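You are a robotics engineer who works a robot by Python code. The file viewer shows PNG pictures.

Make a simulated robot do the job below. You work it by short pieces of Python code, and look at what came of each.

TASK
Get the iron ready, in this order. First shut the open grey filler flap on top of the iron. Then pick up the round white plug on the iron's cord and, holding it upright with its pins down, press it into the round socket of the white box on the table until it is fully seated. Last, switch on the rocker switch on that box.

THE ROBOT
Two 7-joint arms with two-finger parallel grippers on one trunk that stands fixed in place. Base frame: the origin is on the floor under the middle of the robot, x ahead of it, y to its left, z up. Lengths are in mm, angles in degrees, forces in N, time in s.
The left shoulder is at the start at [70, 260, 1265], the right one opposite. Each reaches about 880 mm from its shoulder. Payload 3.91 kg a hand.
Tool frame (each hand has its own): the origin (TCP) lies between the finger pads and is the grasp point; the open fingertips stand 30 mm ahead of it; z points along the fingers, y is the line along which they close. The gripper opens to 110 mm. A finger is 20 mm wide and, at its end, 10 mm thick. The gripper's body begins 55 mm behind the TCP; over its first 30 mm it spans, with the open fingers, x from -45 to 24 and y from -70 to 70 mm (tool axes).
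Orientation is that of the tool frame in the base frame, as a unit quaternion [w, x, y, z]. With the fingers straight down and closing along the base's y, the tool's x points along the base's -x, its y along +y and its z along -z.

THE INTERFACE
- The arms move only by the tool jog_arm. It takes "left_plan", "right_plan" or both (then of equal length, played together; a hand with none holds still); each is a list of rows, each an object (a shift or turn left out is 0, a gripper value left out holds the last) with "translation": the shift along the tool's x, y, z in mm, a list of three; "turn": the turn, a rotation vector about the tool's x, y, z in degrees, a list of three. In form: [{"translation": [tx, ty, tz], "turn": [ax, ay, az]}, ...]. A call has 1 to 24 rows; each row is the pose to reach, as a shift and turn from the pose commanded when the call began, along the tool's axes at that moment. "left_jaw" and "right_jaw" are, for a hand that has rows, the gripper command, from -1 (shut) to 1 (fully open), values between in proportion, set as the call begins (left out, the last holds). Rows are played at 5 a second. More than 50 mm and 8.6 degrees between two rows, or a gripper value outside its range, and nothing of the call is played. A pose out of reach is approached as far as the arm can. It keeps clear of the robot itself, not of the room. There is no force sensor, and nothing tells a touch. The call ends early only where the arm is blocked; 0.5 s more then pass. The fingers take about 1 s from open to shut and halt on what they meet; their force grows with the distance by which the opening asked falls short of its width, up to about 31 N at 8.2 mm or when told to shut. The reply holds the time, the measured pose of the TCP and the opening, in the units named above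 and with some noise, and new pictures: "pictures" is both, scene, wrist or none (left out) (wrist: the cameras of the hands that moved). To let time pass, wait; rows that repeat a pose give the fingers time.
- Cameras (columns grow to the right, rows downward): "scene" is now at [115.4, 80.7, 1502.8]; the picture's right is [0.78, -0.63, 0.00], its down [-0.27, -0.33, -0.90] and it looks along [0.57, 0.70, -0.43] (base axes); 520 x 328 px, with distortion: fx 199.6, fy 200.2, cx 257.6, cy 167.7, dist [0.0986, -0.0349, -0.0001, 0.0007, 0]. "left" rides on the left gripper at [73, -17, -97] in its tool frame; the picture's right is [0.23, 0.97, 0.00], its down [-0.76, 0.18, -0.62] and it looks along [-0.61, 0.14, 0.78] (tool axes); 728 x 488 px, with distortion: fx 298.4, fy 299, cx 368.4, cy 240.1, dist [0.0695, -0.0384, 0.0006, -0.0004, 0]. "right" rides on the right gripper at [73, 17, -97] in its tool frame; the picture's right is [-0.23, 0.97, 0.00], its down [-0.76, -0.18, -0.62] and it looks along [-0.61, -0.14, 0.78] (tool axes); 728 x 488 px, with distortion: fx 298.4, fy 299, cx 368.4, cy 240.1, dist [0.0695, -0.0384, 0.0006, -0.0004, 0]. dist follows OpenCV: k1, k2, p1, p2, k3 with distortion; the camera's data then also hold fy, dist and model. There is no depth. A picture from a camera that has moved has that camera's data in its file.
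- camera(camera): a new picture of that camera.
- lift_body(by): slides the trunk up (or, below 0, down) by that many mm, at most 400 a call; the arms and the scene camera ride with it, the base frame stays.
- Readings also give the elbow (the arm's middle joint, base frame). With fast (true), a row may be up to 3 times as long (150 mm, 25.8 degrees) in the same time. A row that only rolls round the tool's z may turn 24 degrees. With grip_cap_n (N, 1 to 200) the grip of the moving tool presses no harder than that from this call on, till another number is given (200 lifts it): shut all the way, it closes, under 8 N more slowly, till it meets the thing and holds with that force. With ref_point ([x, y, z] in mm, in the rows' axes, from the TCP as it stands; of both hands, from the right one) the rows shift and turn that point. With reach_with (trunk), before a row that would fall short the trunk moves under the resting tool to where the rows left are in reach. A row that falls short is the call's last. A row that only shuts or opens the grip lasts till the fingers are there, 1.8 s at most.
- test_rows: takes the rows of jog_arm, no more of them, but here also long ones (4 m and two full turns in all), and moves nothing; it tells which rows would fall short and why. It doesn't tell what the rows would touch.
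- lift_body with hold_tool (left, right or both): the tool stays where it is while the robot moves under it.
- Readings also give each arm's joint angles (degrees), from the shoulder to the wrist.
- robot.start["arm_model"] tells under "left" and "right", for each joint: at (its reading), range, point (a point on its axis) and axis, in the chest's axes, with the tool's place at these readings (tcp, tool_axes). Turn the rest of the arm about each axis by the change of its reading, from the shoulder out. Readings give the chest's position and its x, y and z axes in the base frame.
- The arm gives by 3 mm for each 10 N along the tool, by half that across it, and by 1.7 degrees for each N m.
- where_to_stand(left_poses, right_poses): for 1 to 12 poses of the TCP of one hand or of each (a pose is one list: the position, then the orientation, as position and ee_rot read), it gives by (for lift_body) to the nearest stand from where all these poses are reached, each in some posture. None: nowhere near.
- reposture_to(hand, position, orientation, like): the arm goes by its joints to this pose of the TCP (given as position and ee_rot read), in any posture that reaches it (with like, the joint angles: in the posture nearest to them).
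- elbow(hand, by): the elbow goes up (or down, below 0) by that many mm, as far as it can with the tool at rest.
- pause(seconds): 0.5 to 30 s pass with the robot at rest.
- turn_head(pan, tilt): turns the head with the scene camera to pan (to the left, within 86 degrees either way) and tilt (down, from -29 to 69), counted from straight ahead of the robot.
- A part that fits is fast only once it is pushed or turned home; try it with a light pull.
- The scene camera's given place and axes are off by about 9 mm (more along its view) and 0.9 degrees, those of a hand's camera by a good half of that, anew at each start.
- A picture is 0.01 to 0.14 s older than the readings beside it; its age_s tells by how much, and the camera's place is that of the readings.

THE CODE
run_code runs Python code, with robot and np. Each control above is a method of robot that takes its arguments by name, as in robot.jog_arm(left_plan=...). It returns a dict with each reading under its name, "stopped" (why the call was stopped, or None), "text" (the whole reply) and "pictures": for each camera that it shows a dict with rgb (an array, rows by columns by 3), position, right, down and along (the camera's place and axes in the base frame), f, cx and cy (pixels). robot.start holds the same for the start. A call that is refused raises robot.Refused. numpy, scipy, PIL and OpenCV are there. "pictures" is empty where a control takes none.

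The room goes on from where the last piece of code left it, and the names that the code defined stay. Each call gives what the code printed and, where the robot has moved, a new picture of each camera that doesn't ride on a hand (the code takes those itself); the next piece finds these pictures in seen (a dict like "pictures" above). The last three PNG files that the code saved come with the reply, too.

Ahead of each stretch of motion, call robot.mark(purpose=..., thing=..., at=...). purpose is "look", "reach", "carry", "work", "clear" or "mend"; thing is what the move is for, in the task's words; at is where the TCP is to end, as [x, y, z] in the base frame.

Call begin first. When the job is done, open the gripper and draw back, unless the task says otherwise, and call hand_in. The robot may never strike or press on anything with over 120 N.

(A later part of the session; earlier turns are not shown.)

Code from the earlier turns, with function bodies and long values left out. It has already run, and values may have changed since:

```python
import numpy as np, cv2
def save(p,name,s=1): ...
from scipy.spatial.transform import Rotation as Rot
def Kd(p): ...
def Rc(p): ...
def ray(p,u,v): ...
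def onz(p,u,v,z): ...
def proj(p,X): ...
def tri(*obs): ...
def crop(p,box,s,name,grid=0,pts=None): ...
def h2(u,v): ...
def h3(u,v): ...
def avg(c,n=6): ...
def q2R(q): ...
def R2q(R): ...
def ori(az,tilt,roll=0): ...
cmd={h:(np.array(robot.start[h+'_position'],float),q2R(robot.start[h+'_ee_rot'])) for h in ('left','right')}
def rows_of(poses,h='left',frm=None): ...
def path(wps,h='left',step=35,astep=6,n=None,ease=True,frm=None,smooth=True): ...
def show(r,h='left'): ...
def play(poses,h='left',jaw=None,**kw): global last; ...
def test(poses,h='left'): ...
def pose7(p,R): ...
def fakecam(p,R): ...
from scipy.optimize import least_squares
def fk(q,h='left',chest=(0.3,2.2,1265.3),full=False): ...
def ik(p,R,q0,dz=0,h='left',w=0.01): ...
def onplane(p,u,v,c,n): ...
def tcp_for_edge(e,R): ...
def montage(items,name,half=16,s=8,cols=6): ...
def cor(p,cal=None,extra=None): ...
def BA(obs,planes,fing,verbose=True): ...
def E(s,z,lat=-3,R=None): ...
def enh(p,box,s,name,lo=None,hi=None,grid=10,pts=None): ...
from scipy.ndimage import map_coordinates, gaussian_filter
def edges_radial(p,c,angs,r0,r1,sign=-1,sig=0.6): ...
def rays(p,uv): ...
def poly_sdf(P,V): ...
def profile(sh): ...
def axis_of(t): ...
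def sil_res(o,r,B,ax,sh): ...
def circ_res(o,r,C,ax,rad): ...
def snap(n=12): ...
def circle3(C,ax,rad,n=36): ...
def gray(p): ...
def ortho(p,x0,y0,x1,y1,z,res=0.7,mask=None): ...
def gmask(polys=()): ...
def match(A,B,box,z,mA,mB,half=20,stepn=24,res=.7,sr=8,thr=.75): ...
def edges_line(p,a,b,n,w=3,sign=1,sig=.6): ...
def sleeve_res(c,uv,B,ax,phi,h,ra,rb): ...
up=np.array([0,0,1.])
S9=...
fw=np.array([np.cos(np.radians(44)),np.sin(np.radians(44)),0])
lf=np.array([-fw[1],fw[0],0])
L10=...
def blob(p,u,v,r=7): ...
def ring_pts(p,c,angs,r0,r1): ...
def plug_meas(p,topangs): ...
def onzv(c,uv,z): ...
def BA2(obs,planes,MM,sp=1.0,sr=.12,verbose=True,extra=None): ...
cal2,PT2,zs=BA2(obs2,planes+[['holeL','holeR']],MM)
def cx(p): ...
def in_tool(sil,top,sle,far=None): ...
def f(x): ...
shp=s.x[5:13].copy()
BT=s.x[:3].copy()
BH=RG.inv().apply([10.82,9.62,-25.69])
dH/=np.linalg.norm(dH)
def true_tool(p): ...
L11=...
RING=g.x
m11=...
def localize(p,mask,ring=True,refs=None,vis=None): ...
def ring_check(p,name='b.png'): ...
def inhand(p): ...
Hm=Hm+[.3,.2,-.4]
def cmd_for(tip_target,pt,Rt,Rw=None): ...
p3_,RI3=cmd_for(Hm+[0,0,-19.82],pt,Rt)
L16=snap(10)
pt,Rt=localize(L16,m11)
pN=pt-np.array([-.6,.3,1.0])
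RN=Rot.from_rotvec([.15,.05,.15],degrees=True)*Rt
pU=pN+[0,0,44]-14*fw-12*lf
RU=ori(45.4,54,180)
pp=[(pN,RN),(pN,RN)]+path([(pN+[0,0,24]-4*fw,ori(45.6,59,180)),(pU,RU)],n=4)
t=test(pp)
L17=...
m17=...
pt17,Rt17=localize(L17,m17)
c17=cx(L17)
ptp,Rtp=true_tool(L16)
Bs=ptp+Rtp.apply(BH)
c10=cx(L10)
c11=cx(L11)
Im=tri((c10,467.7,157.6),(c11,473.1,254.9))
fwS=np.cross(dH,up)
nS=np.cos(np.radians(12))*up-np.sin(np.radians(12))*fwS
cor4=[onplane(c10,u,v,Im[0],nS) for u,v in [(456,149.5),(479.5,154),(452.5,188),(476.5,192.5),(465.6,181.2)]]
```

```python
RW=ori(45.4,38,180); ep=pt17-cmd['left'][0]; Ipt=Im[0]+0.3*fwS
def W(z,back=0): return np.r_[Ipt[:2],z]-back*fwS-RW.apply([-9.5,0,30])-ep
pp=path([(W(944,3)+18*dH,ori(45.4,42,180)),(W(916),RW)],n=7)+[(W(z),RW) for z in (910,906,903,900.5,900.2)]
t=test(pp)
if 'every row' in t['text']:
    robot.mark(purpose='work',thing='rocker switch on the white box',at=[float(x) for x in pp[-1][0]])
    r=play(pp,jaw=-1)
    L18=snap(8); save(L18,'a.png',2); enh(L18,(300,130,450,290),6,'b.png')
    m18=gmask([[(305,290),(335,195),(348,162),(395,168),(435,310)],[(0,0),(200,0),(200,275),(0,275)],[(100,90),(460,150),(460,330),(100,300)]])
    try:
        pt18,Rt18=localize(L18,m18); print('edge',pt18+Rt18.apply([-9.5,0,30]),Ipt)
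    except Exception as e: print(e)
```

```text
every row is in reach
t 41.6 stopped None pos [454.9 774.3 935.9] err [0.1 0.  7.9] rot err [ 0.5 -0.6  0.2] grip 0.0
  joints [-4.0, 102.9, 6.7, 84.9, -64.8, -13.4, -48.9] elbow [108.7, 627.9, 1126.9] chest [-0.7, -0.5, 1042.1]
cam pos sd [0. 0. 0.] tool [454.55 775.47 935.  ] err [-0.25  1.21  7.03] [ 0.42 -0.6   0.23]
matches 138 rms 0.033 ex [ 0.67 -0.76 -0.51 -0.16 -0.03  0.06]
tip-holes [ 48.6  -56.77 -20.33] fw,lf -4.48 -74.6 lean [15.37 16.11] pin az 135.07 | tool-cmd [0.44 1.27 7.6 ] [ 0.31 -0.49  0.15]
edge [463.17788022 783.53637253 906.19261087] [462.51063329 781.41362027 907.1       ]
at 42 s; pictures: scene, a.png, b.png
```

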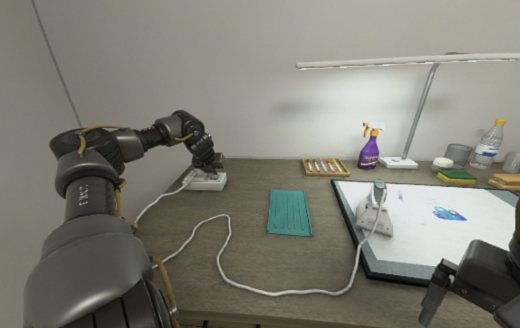

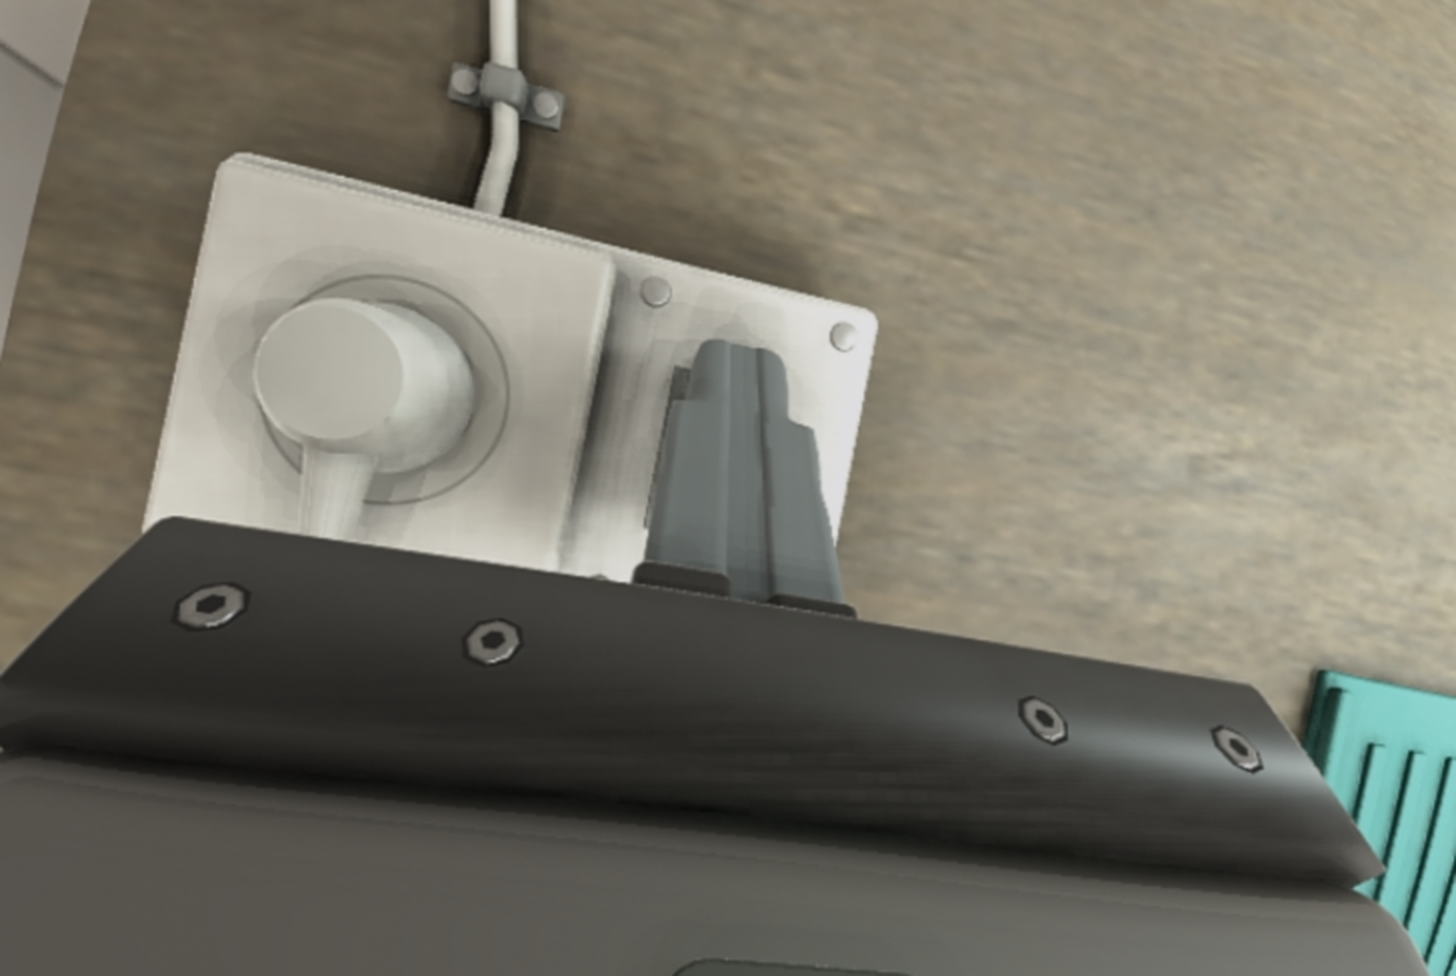

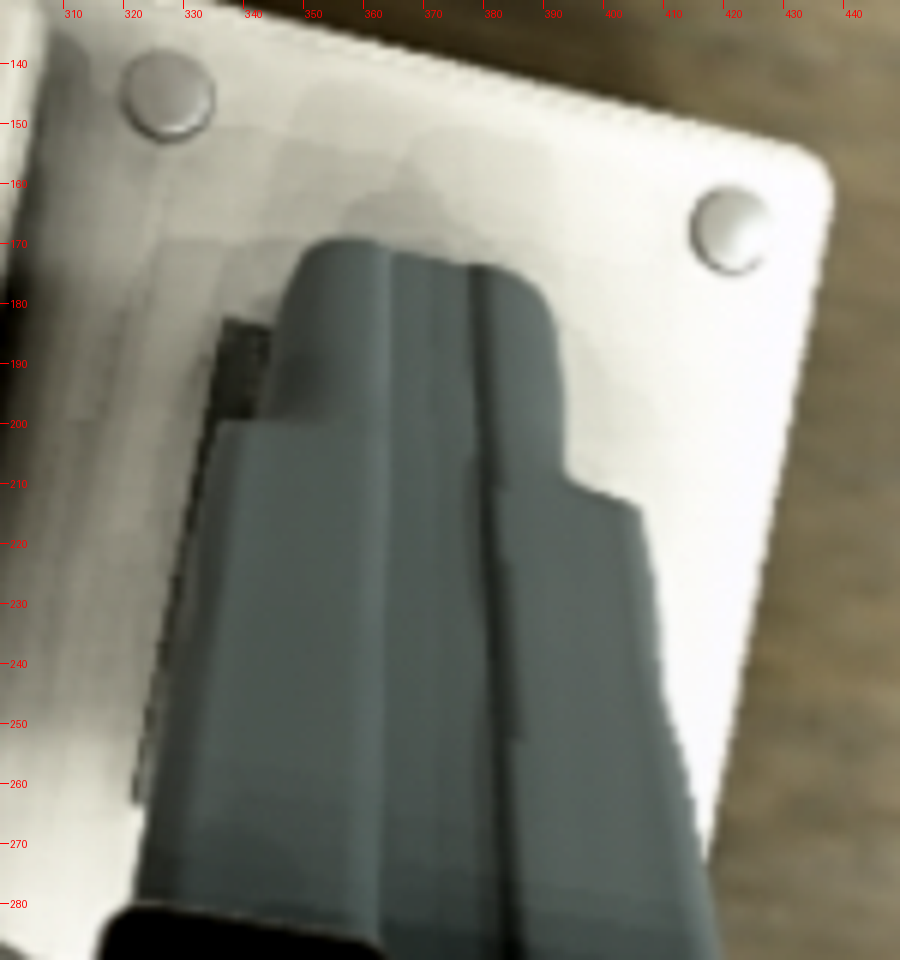

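```python
pc,Rc_=cmd['left']
pL=pc+[0,0,48]-52*fwS; RL=ori(45.4,48,180)
pp=path([(pc+[0,0,20]-2*fwS,RW),(pL,RL)],n=5)
fc=fakecam(pL,RL);fc['cam']='left';print(proj(cor(fc),cor4))
t=test(pp)
if 'every row' in t['text']:
    robot.mark(purpose='clear',thing='rocker switch on the white box',at=[float(x) for x in pL])
    r=play(pp)
    L19=snap(12); save(L19,'a.png',2)
    u,v=proj(cor(L19),Ipt-10*fwS)[0].astype(int); enh(L19,(u-50,v-50,u+50,v+50),10,'b.png')
    enh(L10,(425,130,505,215),11,'c.png')
```

```text
[[351.10673407 145.07214953]
 [379.44683711 150.74929019]
 [342.85925355 192.06614308]
 [370.84712729 197.3979579 ]
 [359.2445635  184.02030946]]
every row is in reach
t 43.3 stopped None pos [418.5 737.1 978. ] err [ 0.2 -0.1  2. ] rot err [-0.1 -0.2  0.1] grip 0.0
  joints [32.9, 105.3, -23.2, 104.9, -67.1, -23.1, -40.0] elbow [46.3, 628.8, 1133.4] chest [0.3, 0.0, 1044.3]
cam pos sd [0. 0. 0.] tool [418.01 738.22 978.77] err [-0.27  0.98  2.8 ] [-0.24 -0.09  0.01]
at 43 s; pictures: scene, a.png, b.png, c.png
```

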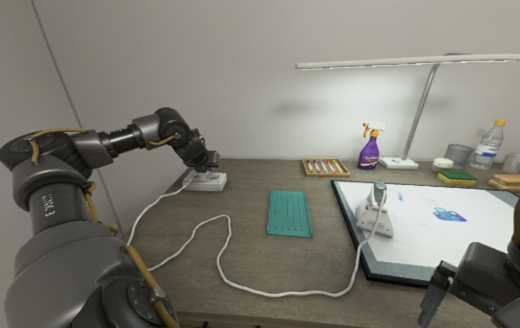

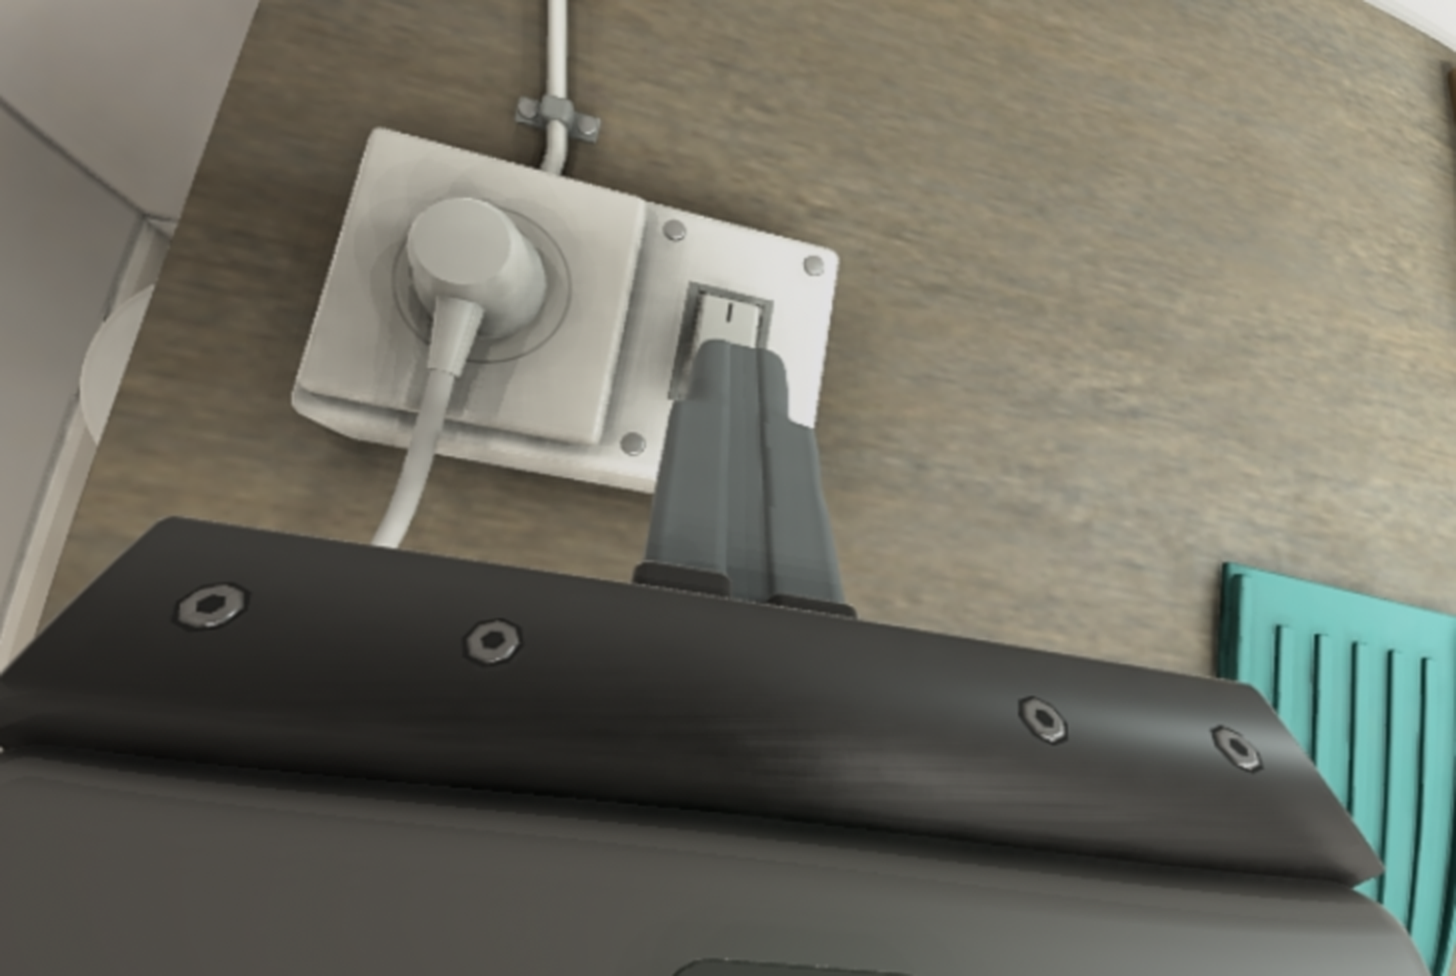

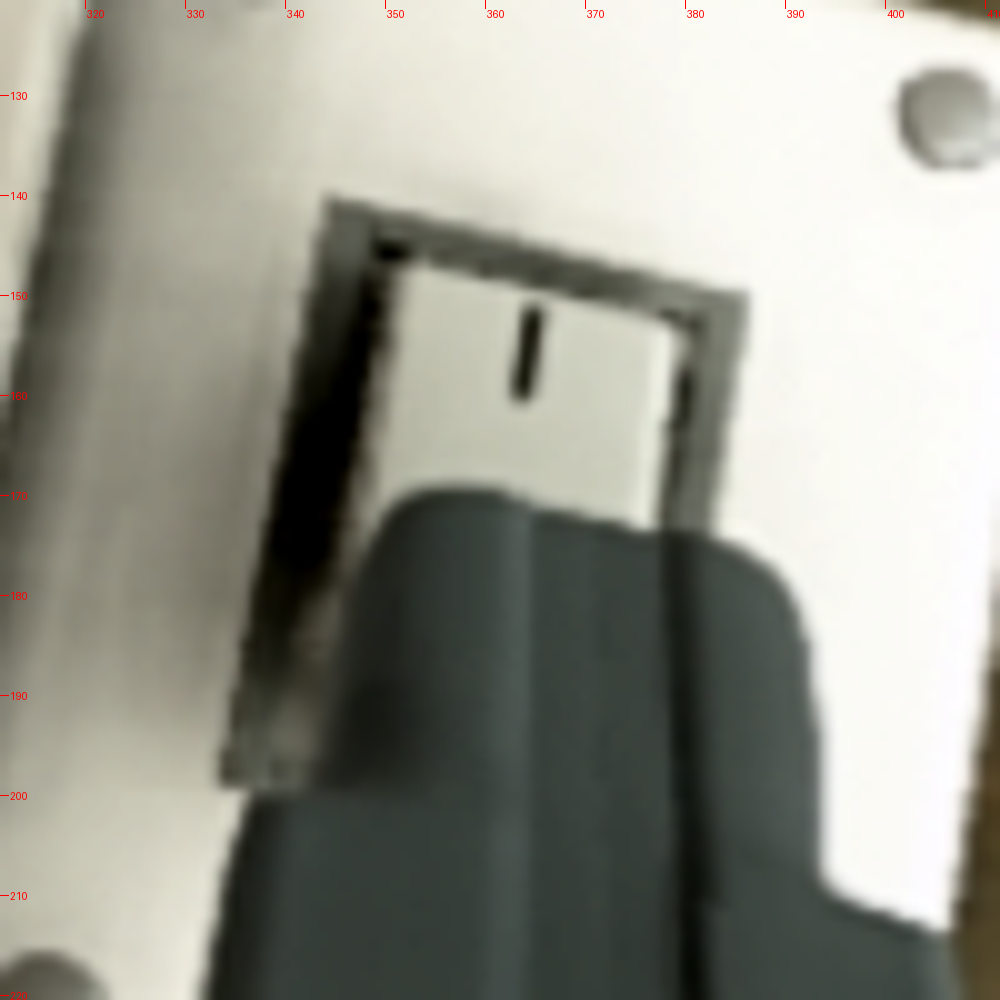

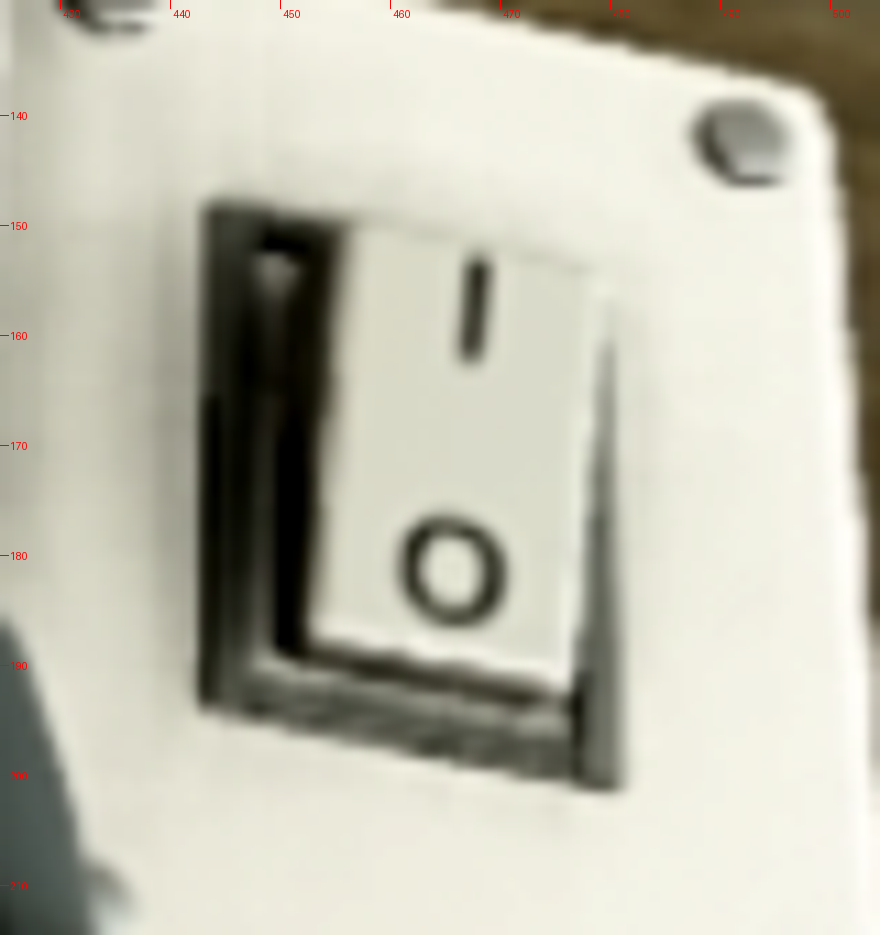

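```python
m19=gmask([[(305,290),(335,195),(348,162),(395,168),(435,310)],[(0,0),(135,0),(25,300),(0,300)],[(180,55),(428,118),(415,260),(135,230)],[(250,0),(305,0),(305,90),(250,90)],[(180,280),(205,200),(235,215),(205,285)],[(660,0),(728,0),(728,130)],[(600,275),(728,300),(728,488),(600,488)]])
pt19,Rt19=localize(L19,m19); c19=cx(L19)
Ia=tri((c10,468.1,152.7),(c11,473.6,248.8))[0]; Ib=tri((c10,467.2,162.5),(c11,472.6,261.2))[0]; print('I ends (off)',Ia,Ib,np.linalg.norm(Ia-Ib))
ctr=Im[0]-10.3*fwS-10.3*np.tan(np.radians(12))*up
off=np.array([Ia,Ib,cor4[0],cor4[1]])
print('off',proj(c19,off).round(1).tolist())
for h in (3,5,7,9):
    piv=ctr-h*nS; on=piv+Rot.from_rotvec(dH*24,degrees=True).apply(off-piv)
    print('on, pivot',h,proj(c19,on).round(1).tolist(),on[:,2].round(1))
print('bezel check',proj(c19,[[460.7,800.8,897.9],[431.2,771.1,897.9],[502.9,783.2,897.3],[467,818.5,897.9]]).round(1))
def prof(p,a,b,n=60):
    t=np.linspace(0,1,n)[:,None];P=np.array(a)*(1-t)+np.array(b)*t; return P,map_coordinates(gray(p),[P[:,1],P[:,0]],order=3)
for p,a,b in ((L19,(365.3,148.5),(363.1,164)),(L10,(468.3,150.5),(467,165)),(L11,(473.8,246.5),(472.4,264))):
    P,g=prof(p,a,b,400); th=(g.min()+g[-1])/2; k=np.where(g<th)[0]; k=k[k>15]; print(P[k[0]].round(2),P[k[-1]].round(2))
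```

```text
matches 251 rms 0.029 ex [-0.26  0.31  1.43  0.09  0.04  0.04]
tip-holes [ 17.25 -88.35  21.24] fw,lf -48.97 -75.53 lean [9.03 9.78] pin az 134.84 | tool-cmd [-0.15  1.02  1.37] [-0.18 -0.18 -0.02]
I ends (off) [464.6 783.8 908.3] [459.8 778.5 906.2] 7.452516353554633
off [[365.5, 151.4], [363.7, 163.1], [351.5, 147.1], [379.6, 152.7]]
on, pivot 3 [[364.4, 153.3], [363.3, 163.1], [350.7, 149.6], [377.9, 155.2]] [902.4 903.4 901.8 901.7]
on, pivot 5 [[364.6, 152.1], [363.5, 161.9], [350.9, 148.4], [378.1, 154.0]] [902.4 903.4 901.8 901.7]
on, pivot 7 [[364.8, 151.0], [363.7, 160.8], [351.1, 147.3], [378.3, 152.9]] [902.4 903.4 901.8 901.7]
on, pivot 9 [[365.0, 149.8], [363.9, 159.6], [351.3, 146.1], [378.4, 151.7]] [902.4 903.4 901.8 901.7]
bezel check [[344.1 140.4]
 [333.3 198.9]
 [406.6 132.3]
 [336.8 114.6]]
[365.21 149.12] [363.61 160.39]
[468.07 153.12] [467.26 162.09]
[473.6  249.04] [472.64 260.97]
at 43 s; pictures: none, as the robot has not moved
```

```python
pE=pL+[0,0,60]-55*fwS-25*dH; RE=ori(45.4,52,180)
pp=path([(pE,RE)],n=5)
t=test(pp)
if 'every row' in t['text']:
    robot.mark(purpose='clear',thing='rocker switch on the white box',at=[float(x) for x in pE])
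    r=play(pp,jaw=1)
    L20=snap(12); S20=avg('scene',10); S20['cam']='scene'
    save(L20,'a.png',2)
    u,v=proj(cor(L20),ctr+35*dH)[0].astype(int); enh(L20,(u-85,v-50,u+75,v+55),8,'b.png')
    crop(S20,(110,120,450,320),4,'c.png')
```

```text
every row is in reach
t 44.7 stopped None pos [ 397.4  680.2 1039. ] err [-0.1 -0.3  3. ] rot err [0.1 0.1 0.2] grip 109.7
  joints [24.7, 117.4, -14.1, 118.6, -68.5, -20.1, -23.3] elbow [23.9, 597.0, 1209.1] chest [0.9, 1.1, 1044.5]
cam pos sd [0. 0. 0.] tool [ 396.44  681.86 1038.05] err [-1.03  1.34  2.08] [-0.05  0.16  0.28]
at 45 s; pictures: scene, a.png, b.png, c.png
```

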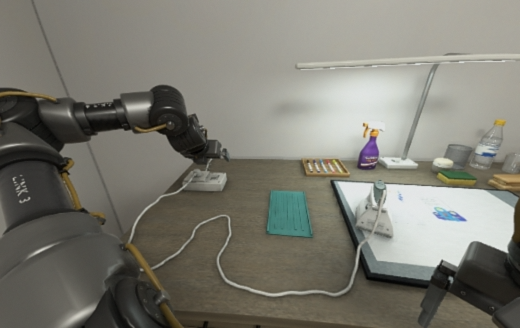

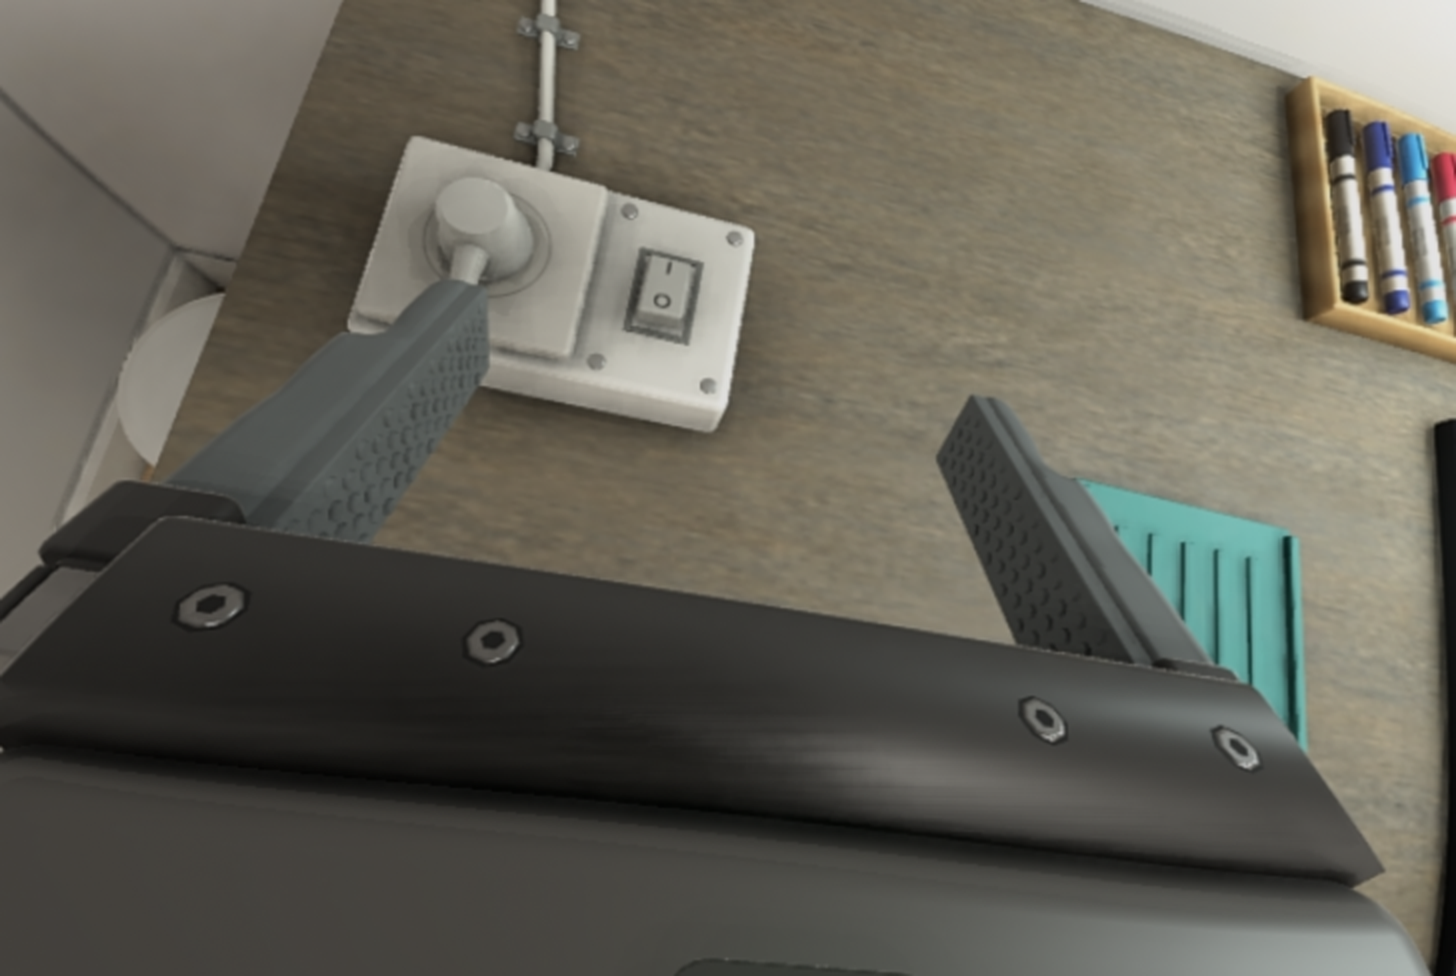

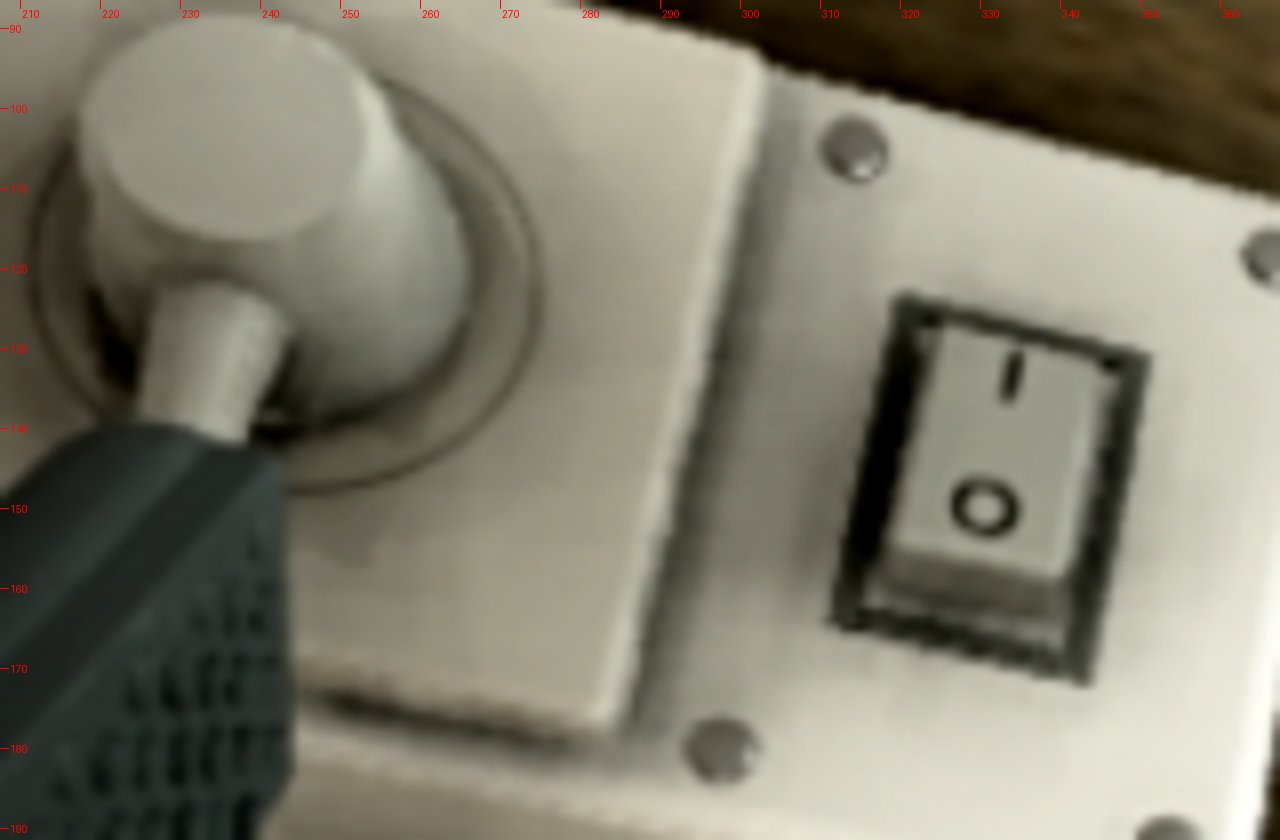

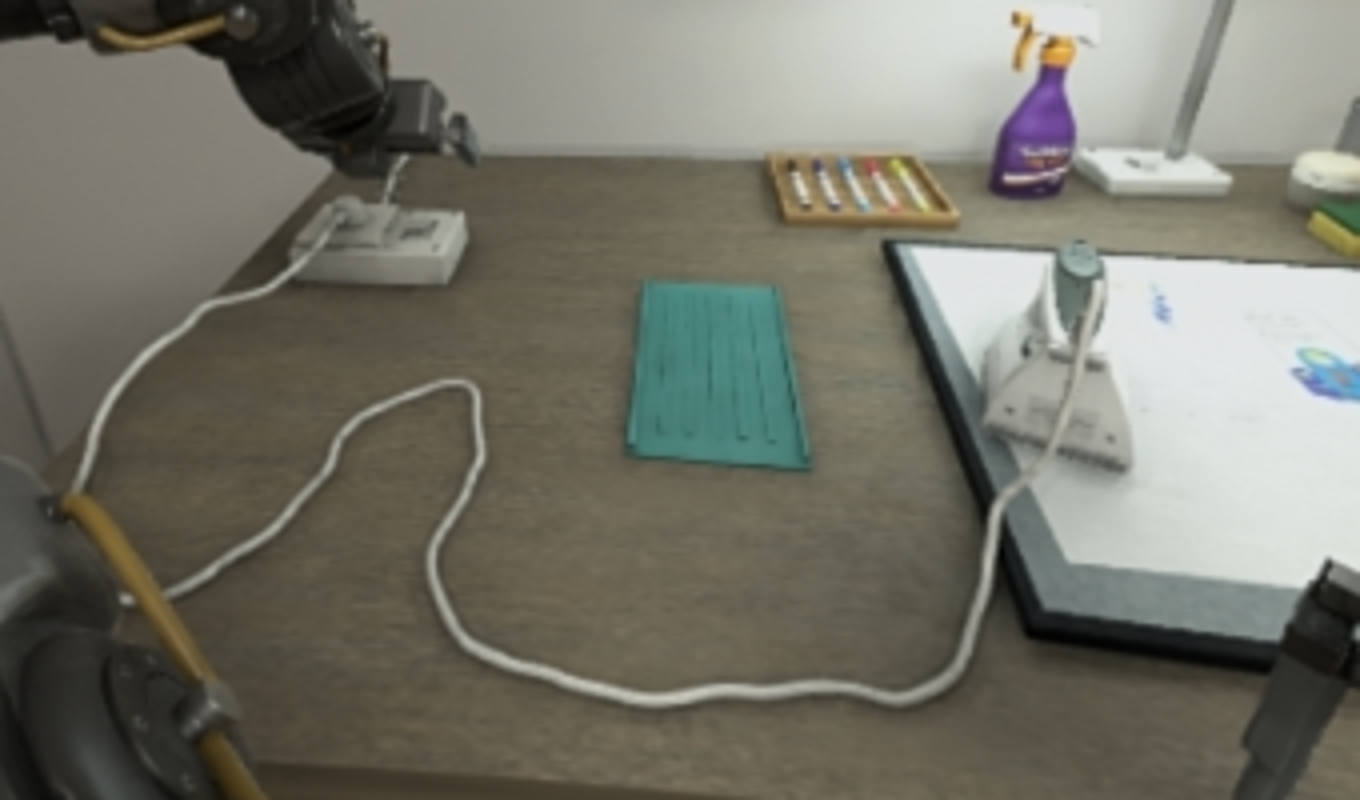

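```python
m20=gmask([[(0,330),(170,160),(225,132),(250,140),(250,190),(190,280)],[(462,228),(484,190),(550,235),(615,335),(505,330)],[(0,0),(180,0),(70,260),(0,260)],[(198,60),(385,108),(365,225),(165,175)],[(252,0),(296,0),(296,85),(252,85)],[(530,0),(728,0),(728,488),(640,400),(530,240),(640,170),(640,45)]])
localize(L20,m20)
C=np.r_[RING[:2],Hm[2]]
def ring_auto(p,angs):
    c=cx(p);g=gaussian_filter(gray(p),.6);out=[];cen=proj(c,C)[0]
    for a in np.radians(angs):
        q_=proj(c,C+RING[2]*(np.cos(a)*fwS+np.sin(a)*dH))[0];d=q_-cen;r0=np.linalg.norm(d);rr=np.arange(r0-2.5,r0+2.5,.05);Q=cen+rr[:,None]*d/r0
        s_=map_coordinates(g,[Q[:,1],Q[:,0]],order=3);s_=s_-np.linspace(s_[0],s_[-1],len(s_));out.append(Q[np.argmin(s_)])
    return np.array(out)
RV=[(L10,np.arange(0,360,8)),(L17,np.r_[np.arange(200,330,6),np.arange(110,160,6)]),(L18,np.arange(200,360,6)),(L19,np.r_[np.arange(200,320,6),np.arange(100,150,6)]),(L20,np.r_[np.arange(205,320,6),np.arange(90,135,6)])]
RO=[rays(cx(p),ring_auto(p,a)) for p,a in RV]
g=least_squares(lambda x:np.concatenate([circ_res(o,r_,x[:3],up,x[3]) for o,r_ in RO])/.1,np.r_[C,RING[2]],loss='cauchy'); print('ring',g.x.round(2))
def fl_auto(p,angs):
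    c=cx(p);cen=proj(c,Bs)[0];out=[]
    for a in np.radians(angs):
        q_=proj(c,Bs+shp[0]*(np.cos(a)*fwS+np.sin(a)*dH))[0];d=q_-cen;r0=np.linalg.norm(d)
        out.append(edges_radial(p,cen,[np.degrees(np.arctan2(d[1],d[0]))],r0-3,r0+3)[0])
    return np.array(out)
FV=[(L17,np.r_[np.arange(215,270,6),np.arange(100,140,6)]),(L18,np.arange(205,300,6)),(L19,np.r_[np.arange(205,280,6),np.arange(135,150,6)]),(L20,np.r_[np.arange(195,275,6),np.arange(135,150,6)])]
FE=[fl_auto(p,a) for p,a in FV]; FO=[rays(cx(p),e) for (p,a),e in zip(FV,FE)]
h=least_squares(lambda x:np.concatenate([circ_res(o,r_,np.r_[g.x[:2],x[0]],up,x[1]) for o,r_ in FO])/.1,[Bs[2],shp[0]],loss='cauchy'); print('flange edge z, r',h.x.round(2),'gap',round(h.x[0]-g.x[2],2))
enh(L19,(185,90,300,200),9,'a.png'); enh(L18,(115,125,265,270),7,'b.png'); crop(S20,(360,168,400,205),20,'c.png')
```

```text
matches 285 rms 0.034 ex [ 1.71  1.4  -0.66  0.02 -0.06  0.09]
tip-holes [  -2.03 -144.2    82.89] fw,lf -101.63 -102.32 lean [6.63 6.81] pin az 135.04 | tool-cmd [-0.67 -0.74  2.71] [0.03 0.2  0.2 ]
ring [403.42 828.32 906.79  24.73]
flange edge z, r [909.88  18.09] gap 3.1
at 45 s; pictures: a.png, b.png, c.png
```

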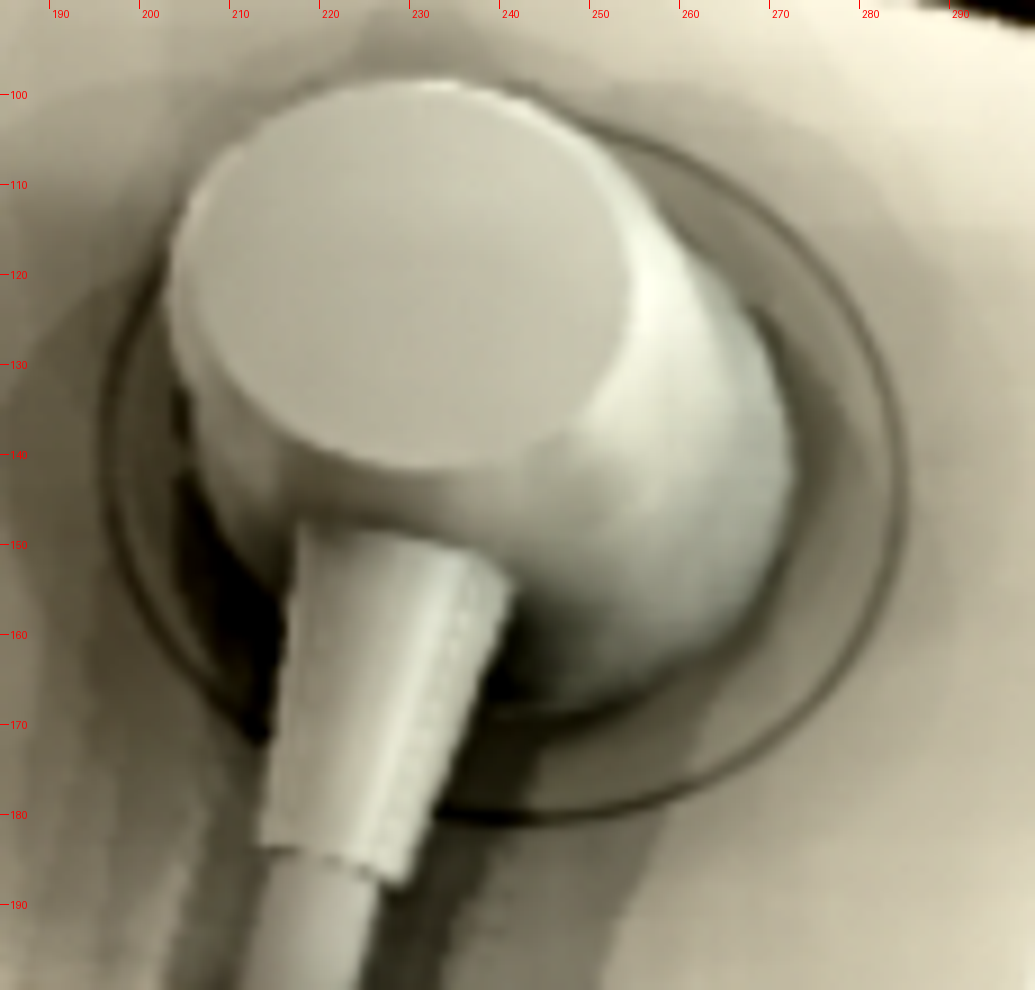

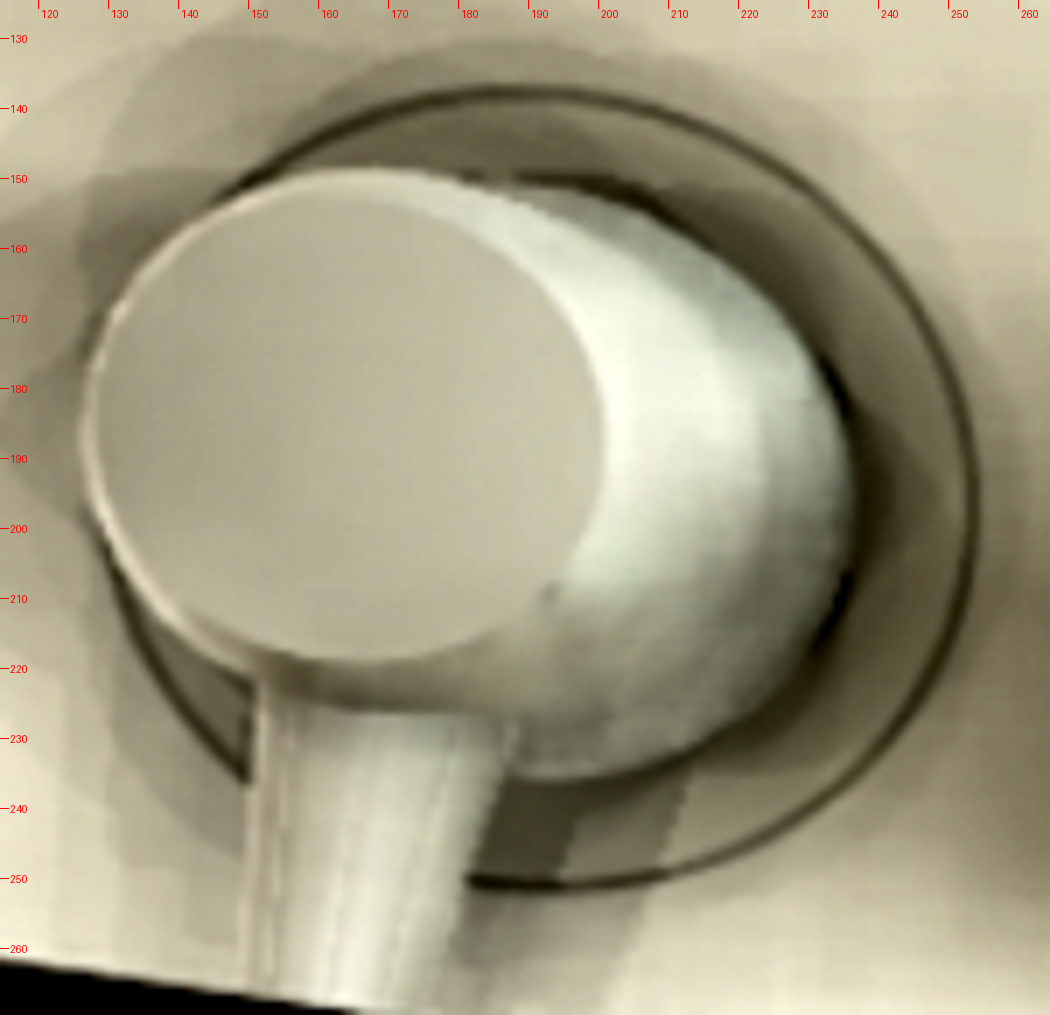

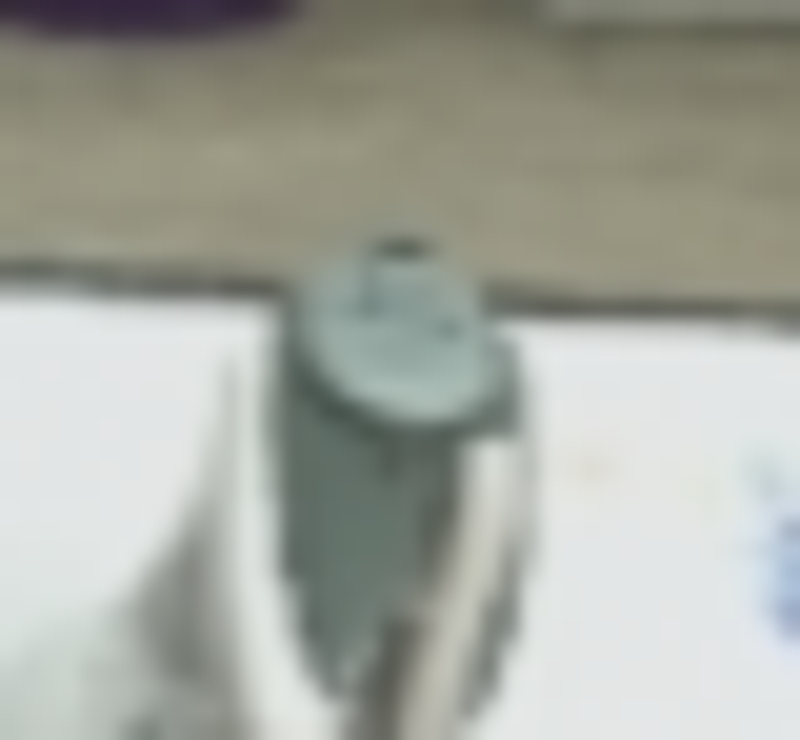

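```python
Tp=Bs+shp[7]*up
def top_auto(p,angs,sign):
    c=cx(p);cen=proj(c,Tp)[0];out=[]
    for a in np.radians(angs):
        q_=proj(c,Tp+shp[6]*(np.cos(a)*fwS+np.sin(a)*dH))[0];d=q_-cen;r0=np.linalg.norm(d)
        out.append(edges_radial(p,cen,[np.degrees(np.arctan2(d[1],d[0]))],r0-2.5,r0+2.5,sign=sign)[0])
    return np.array(out)
TV=[L17,L18,L19,L20]
TE=[np.r_[top_auto(p,np.arange(130,200,6),-1),top_auto(p,np.arange(265,350,6),1)] for p in TV]
TO=[rays(cx(p),e) for p,e in zip(TV,TE)]
k=least_squares(lambda x:np.concatenate([circ_res(o,r_,x[:3],up,x[3]) for o,r_ in TO])/.1,np.r_[Tp,shp[6]],loss='cauchy')
print('top now',k.x.round(2),np.sqrt(np.diag(np.linalg.inv(k.jac.T@k.jac))).round(2),'at hard stop',Tp.round(2))
print('top above face',round(k.x[2]-g.x[2],2),'height on table',round(BT[2]+shp[7]-zs[0],2),'pins in',round(BT[2]+shp[7]-zs[0]-(k.x[2]-g.x[2]),2))
enh(L18,(115,125,265,270),7,'b.png',pts=TE[1]); enh(S9,(196,118,220,142),36,'a.png',grid=2)
```

```text
top now [403.26 828.37 929.95  11.87] [0.02 0.07 0.09 0.03] at hard stop [402.97 828.15 931.07]
top above face 23.16 height on table 44.03 pins in 20.87
at 45 s; pictures: b.png, a.png
```

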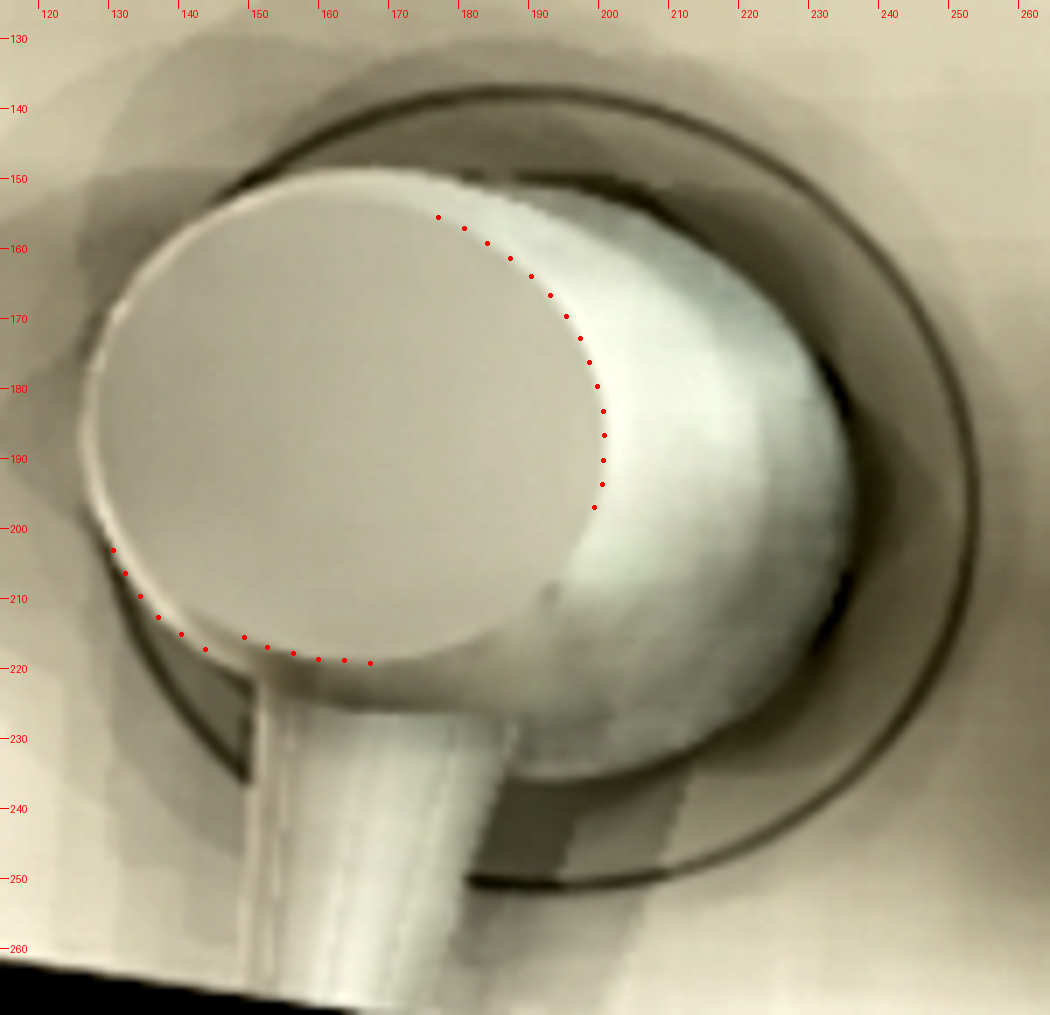

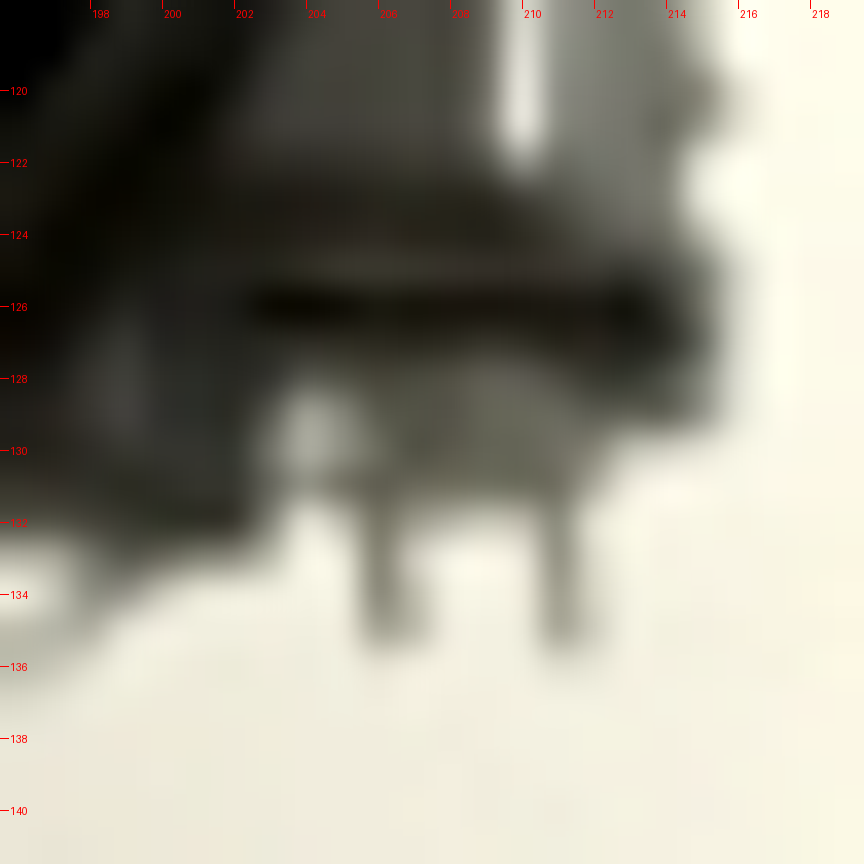

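Request:
hand_in()

```text
Handed in.
```

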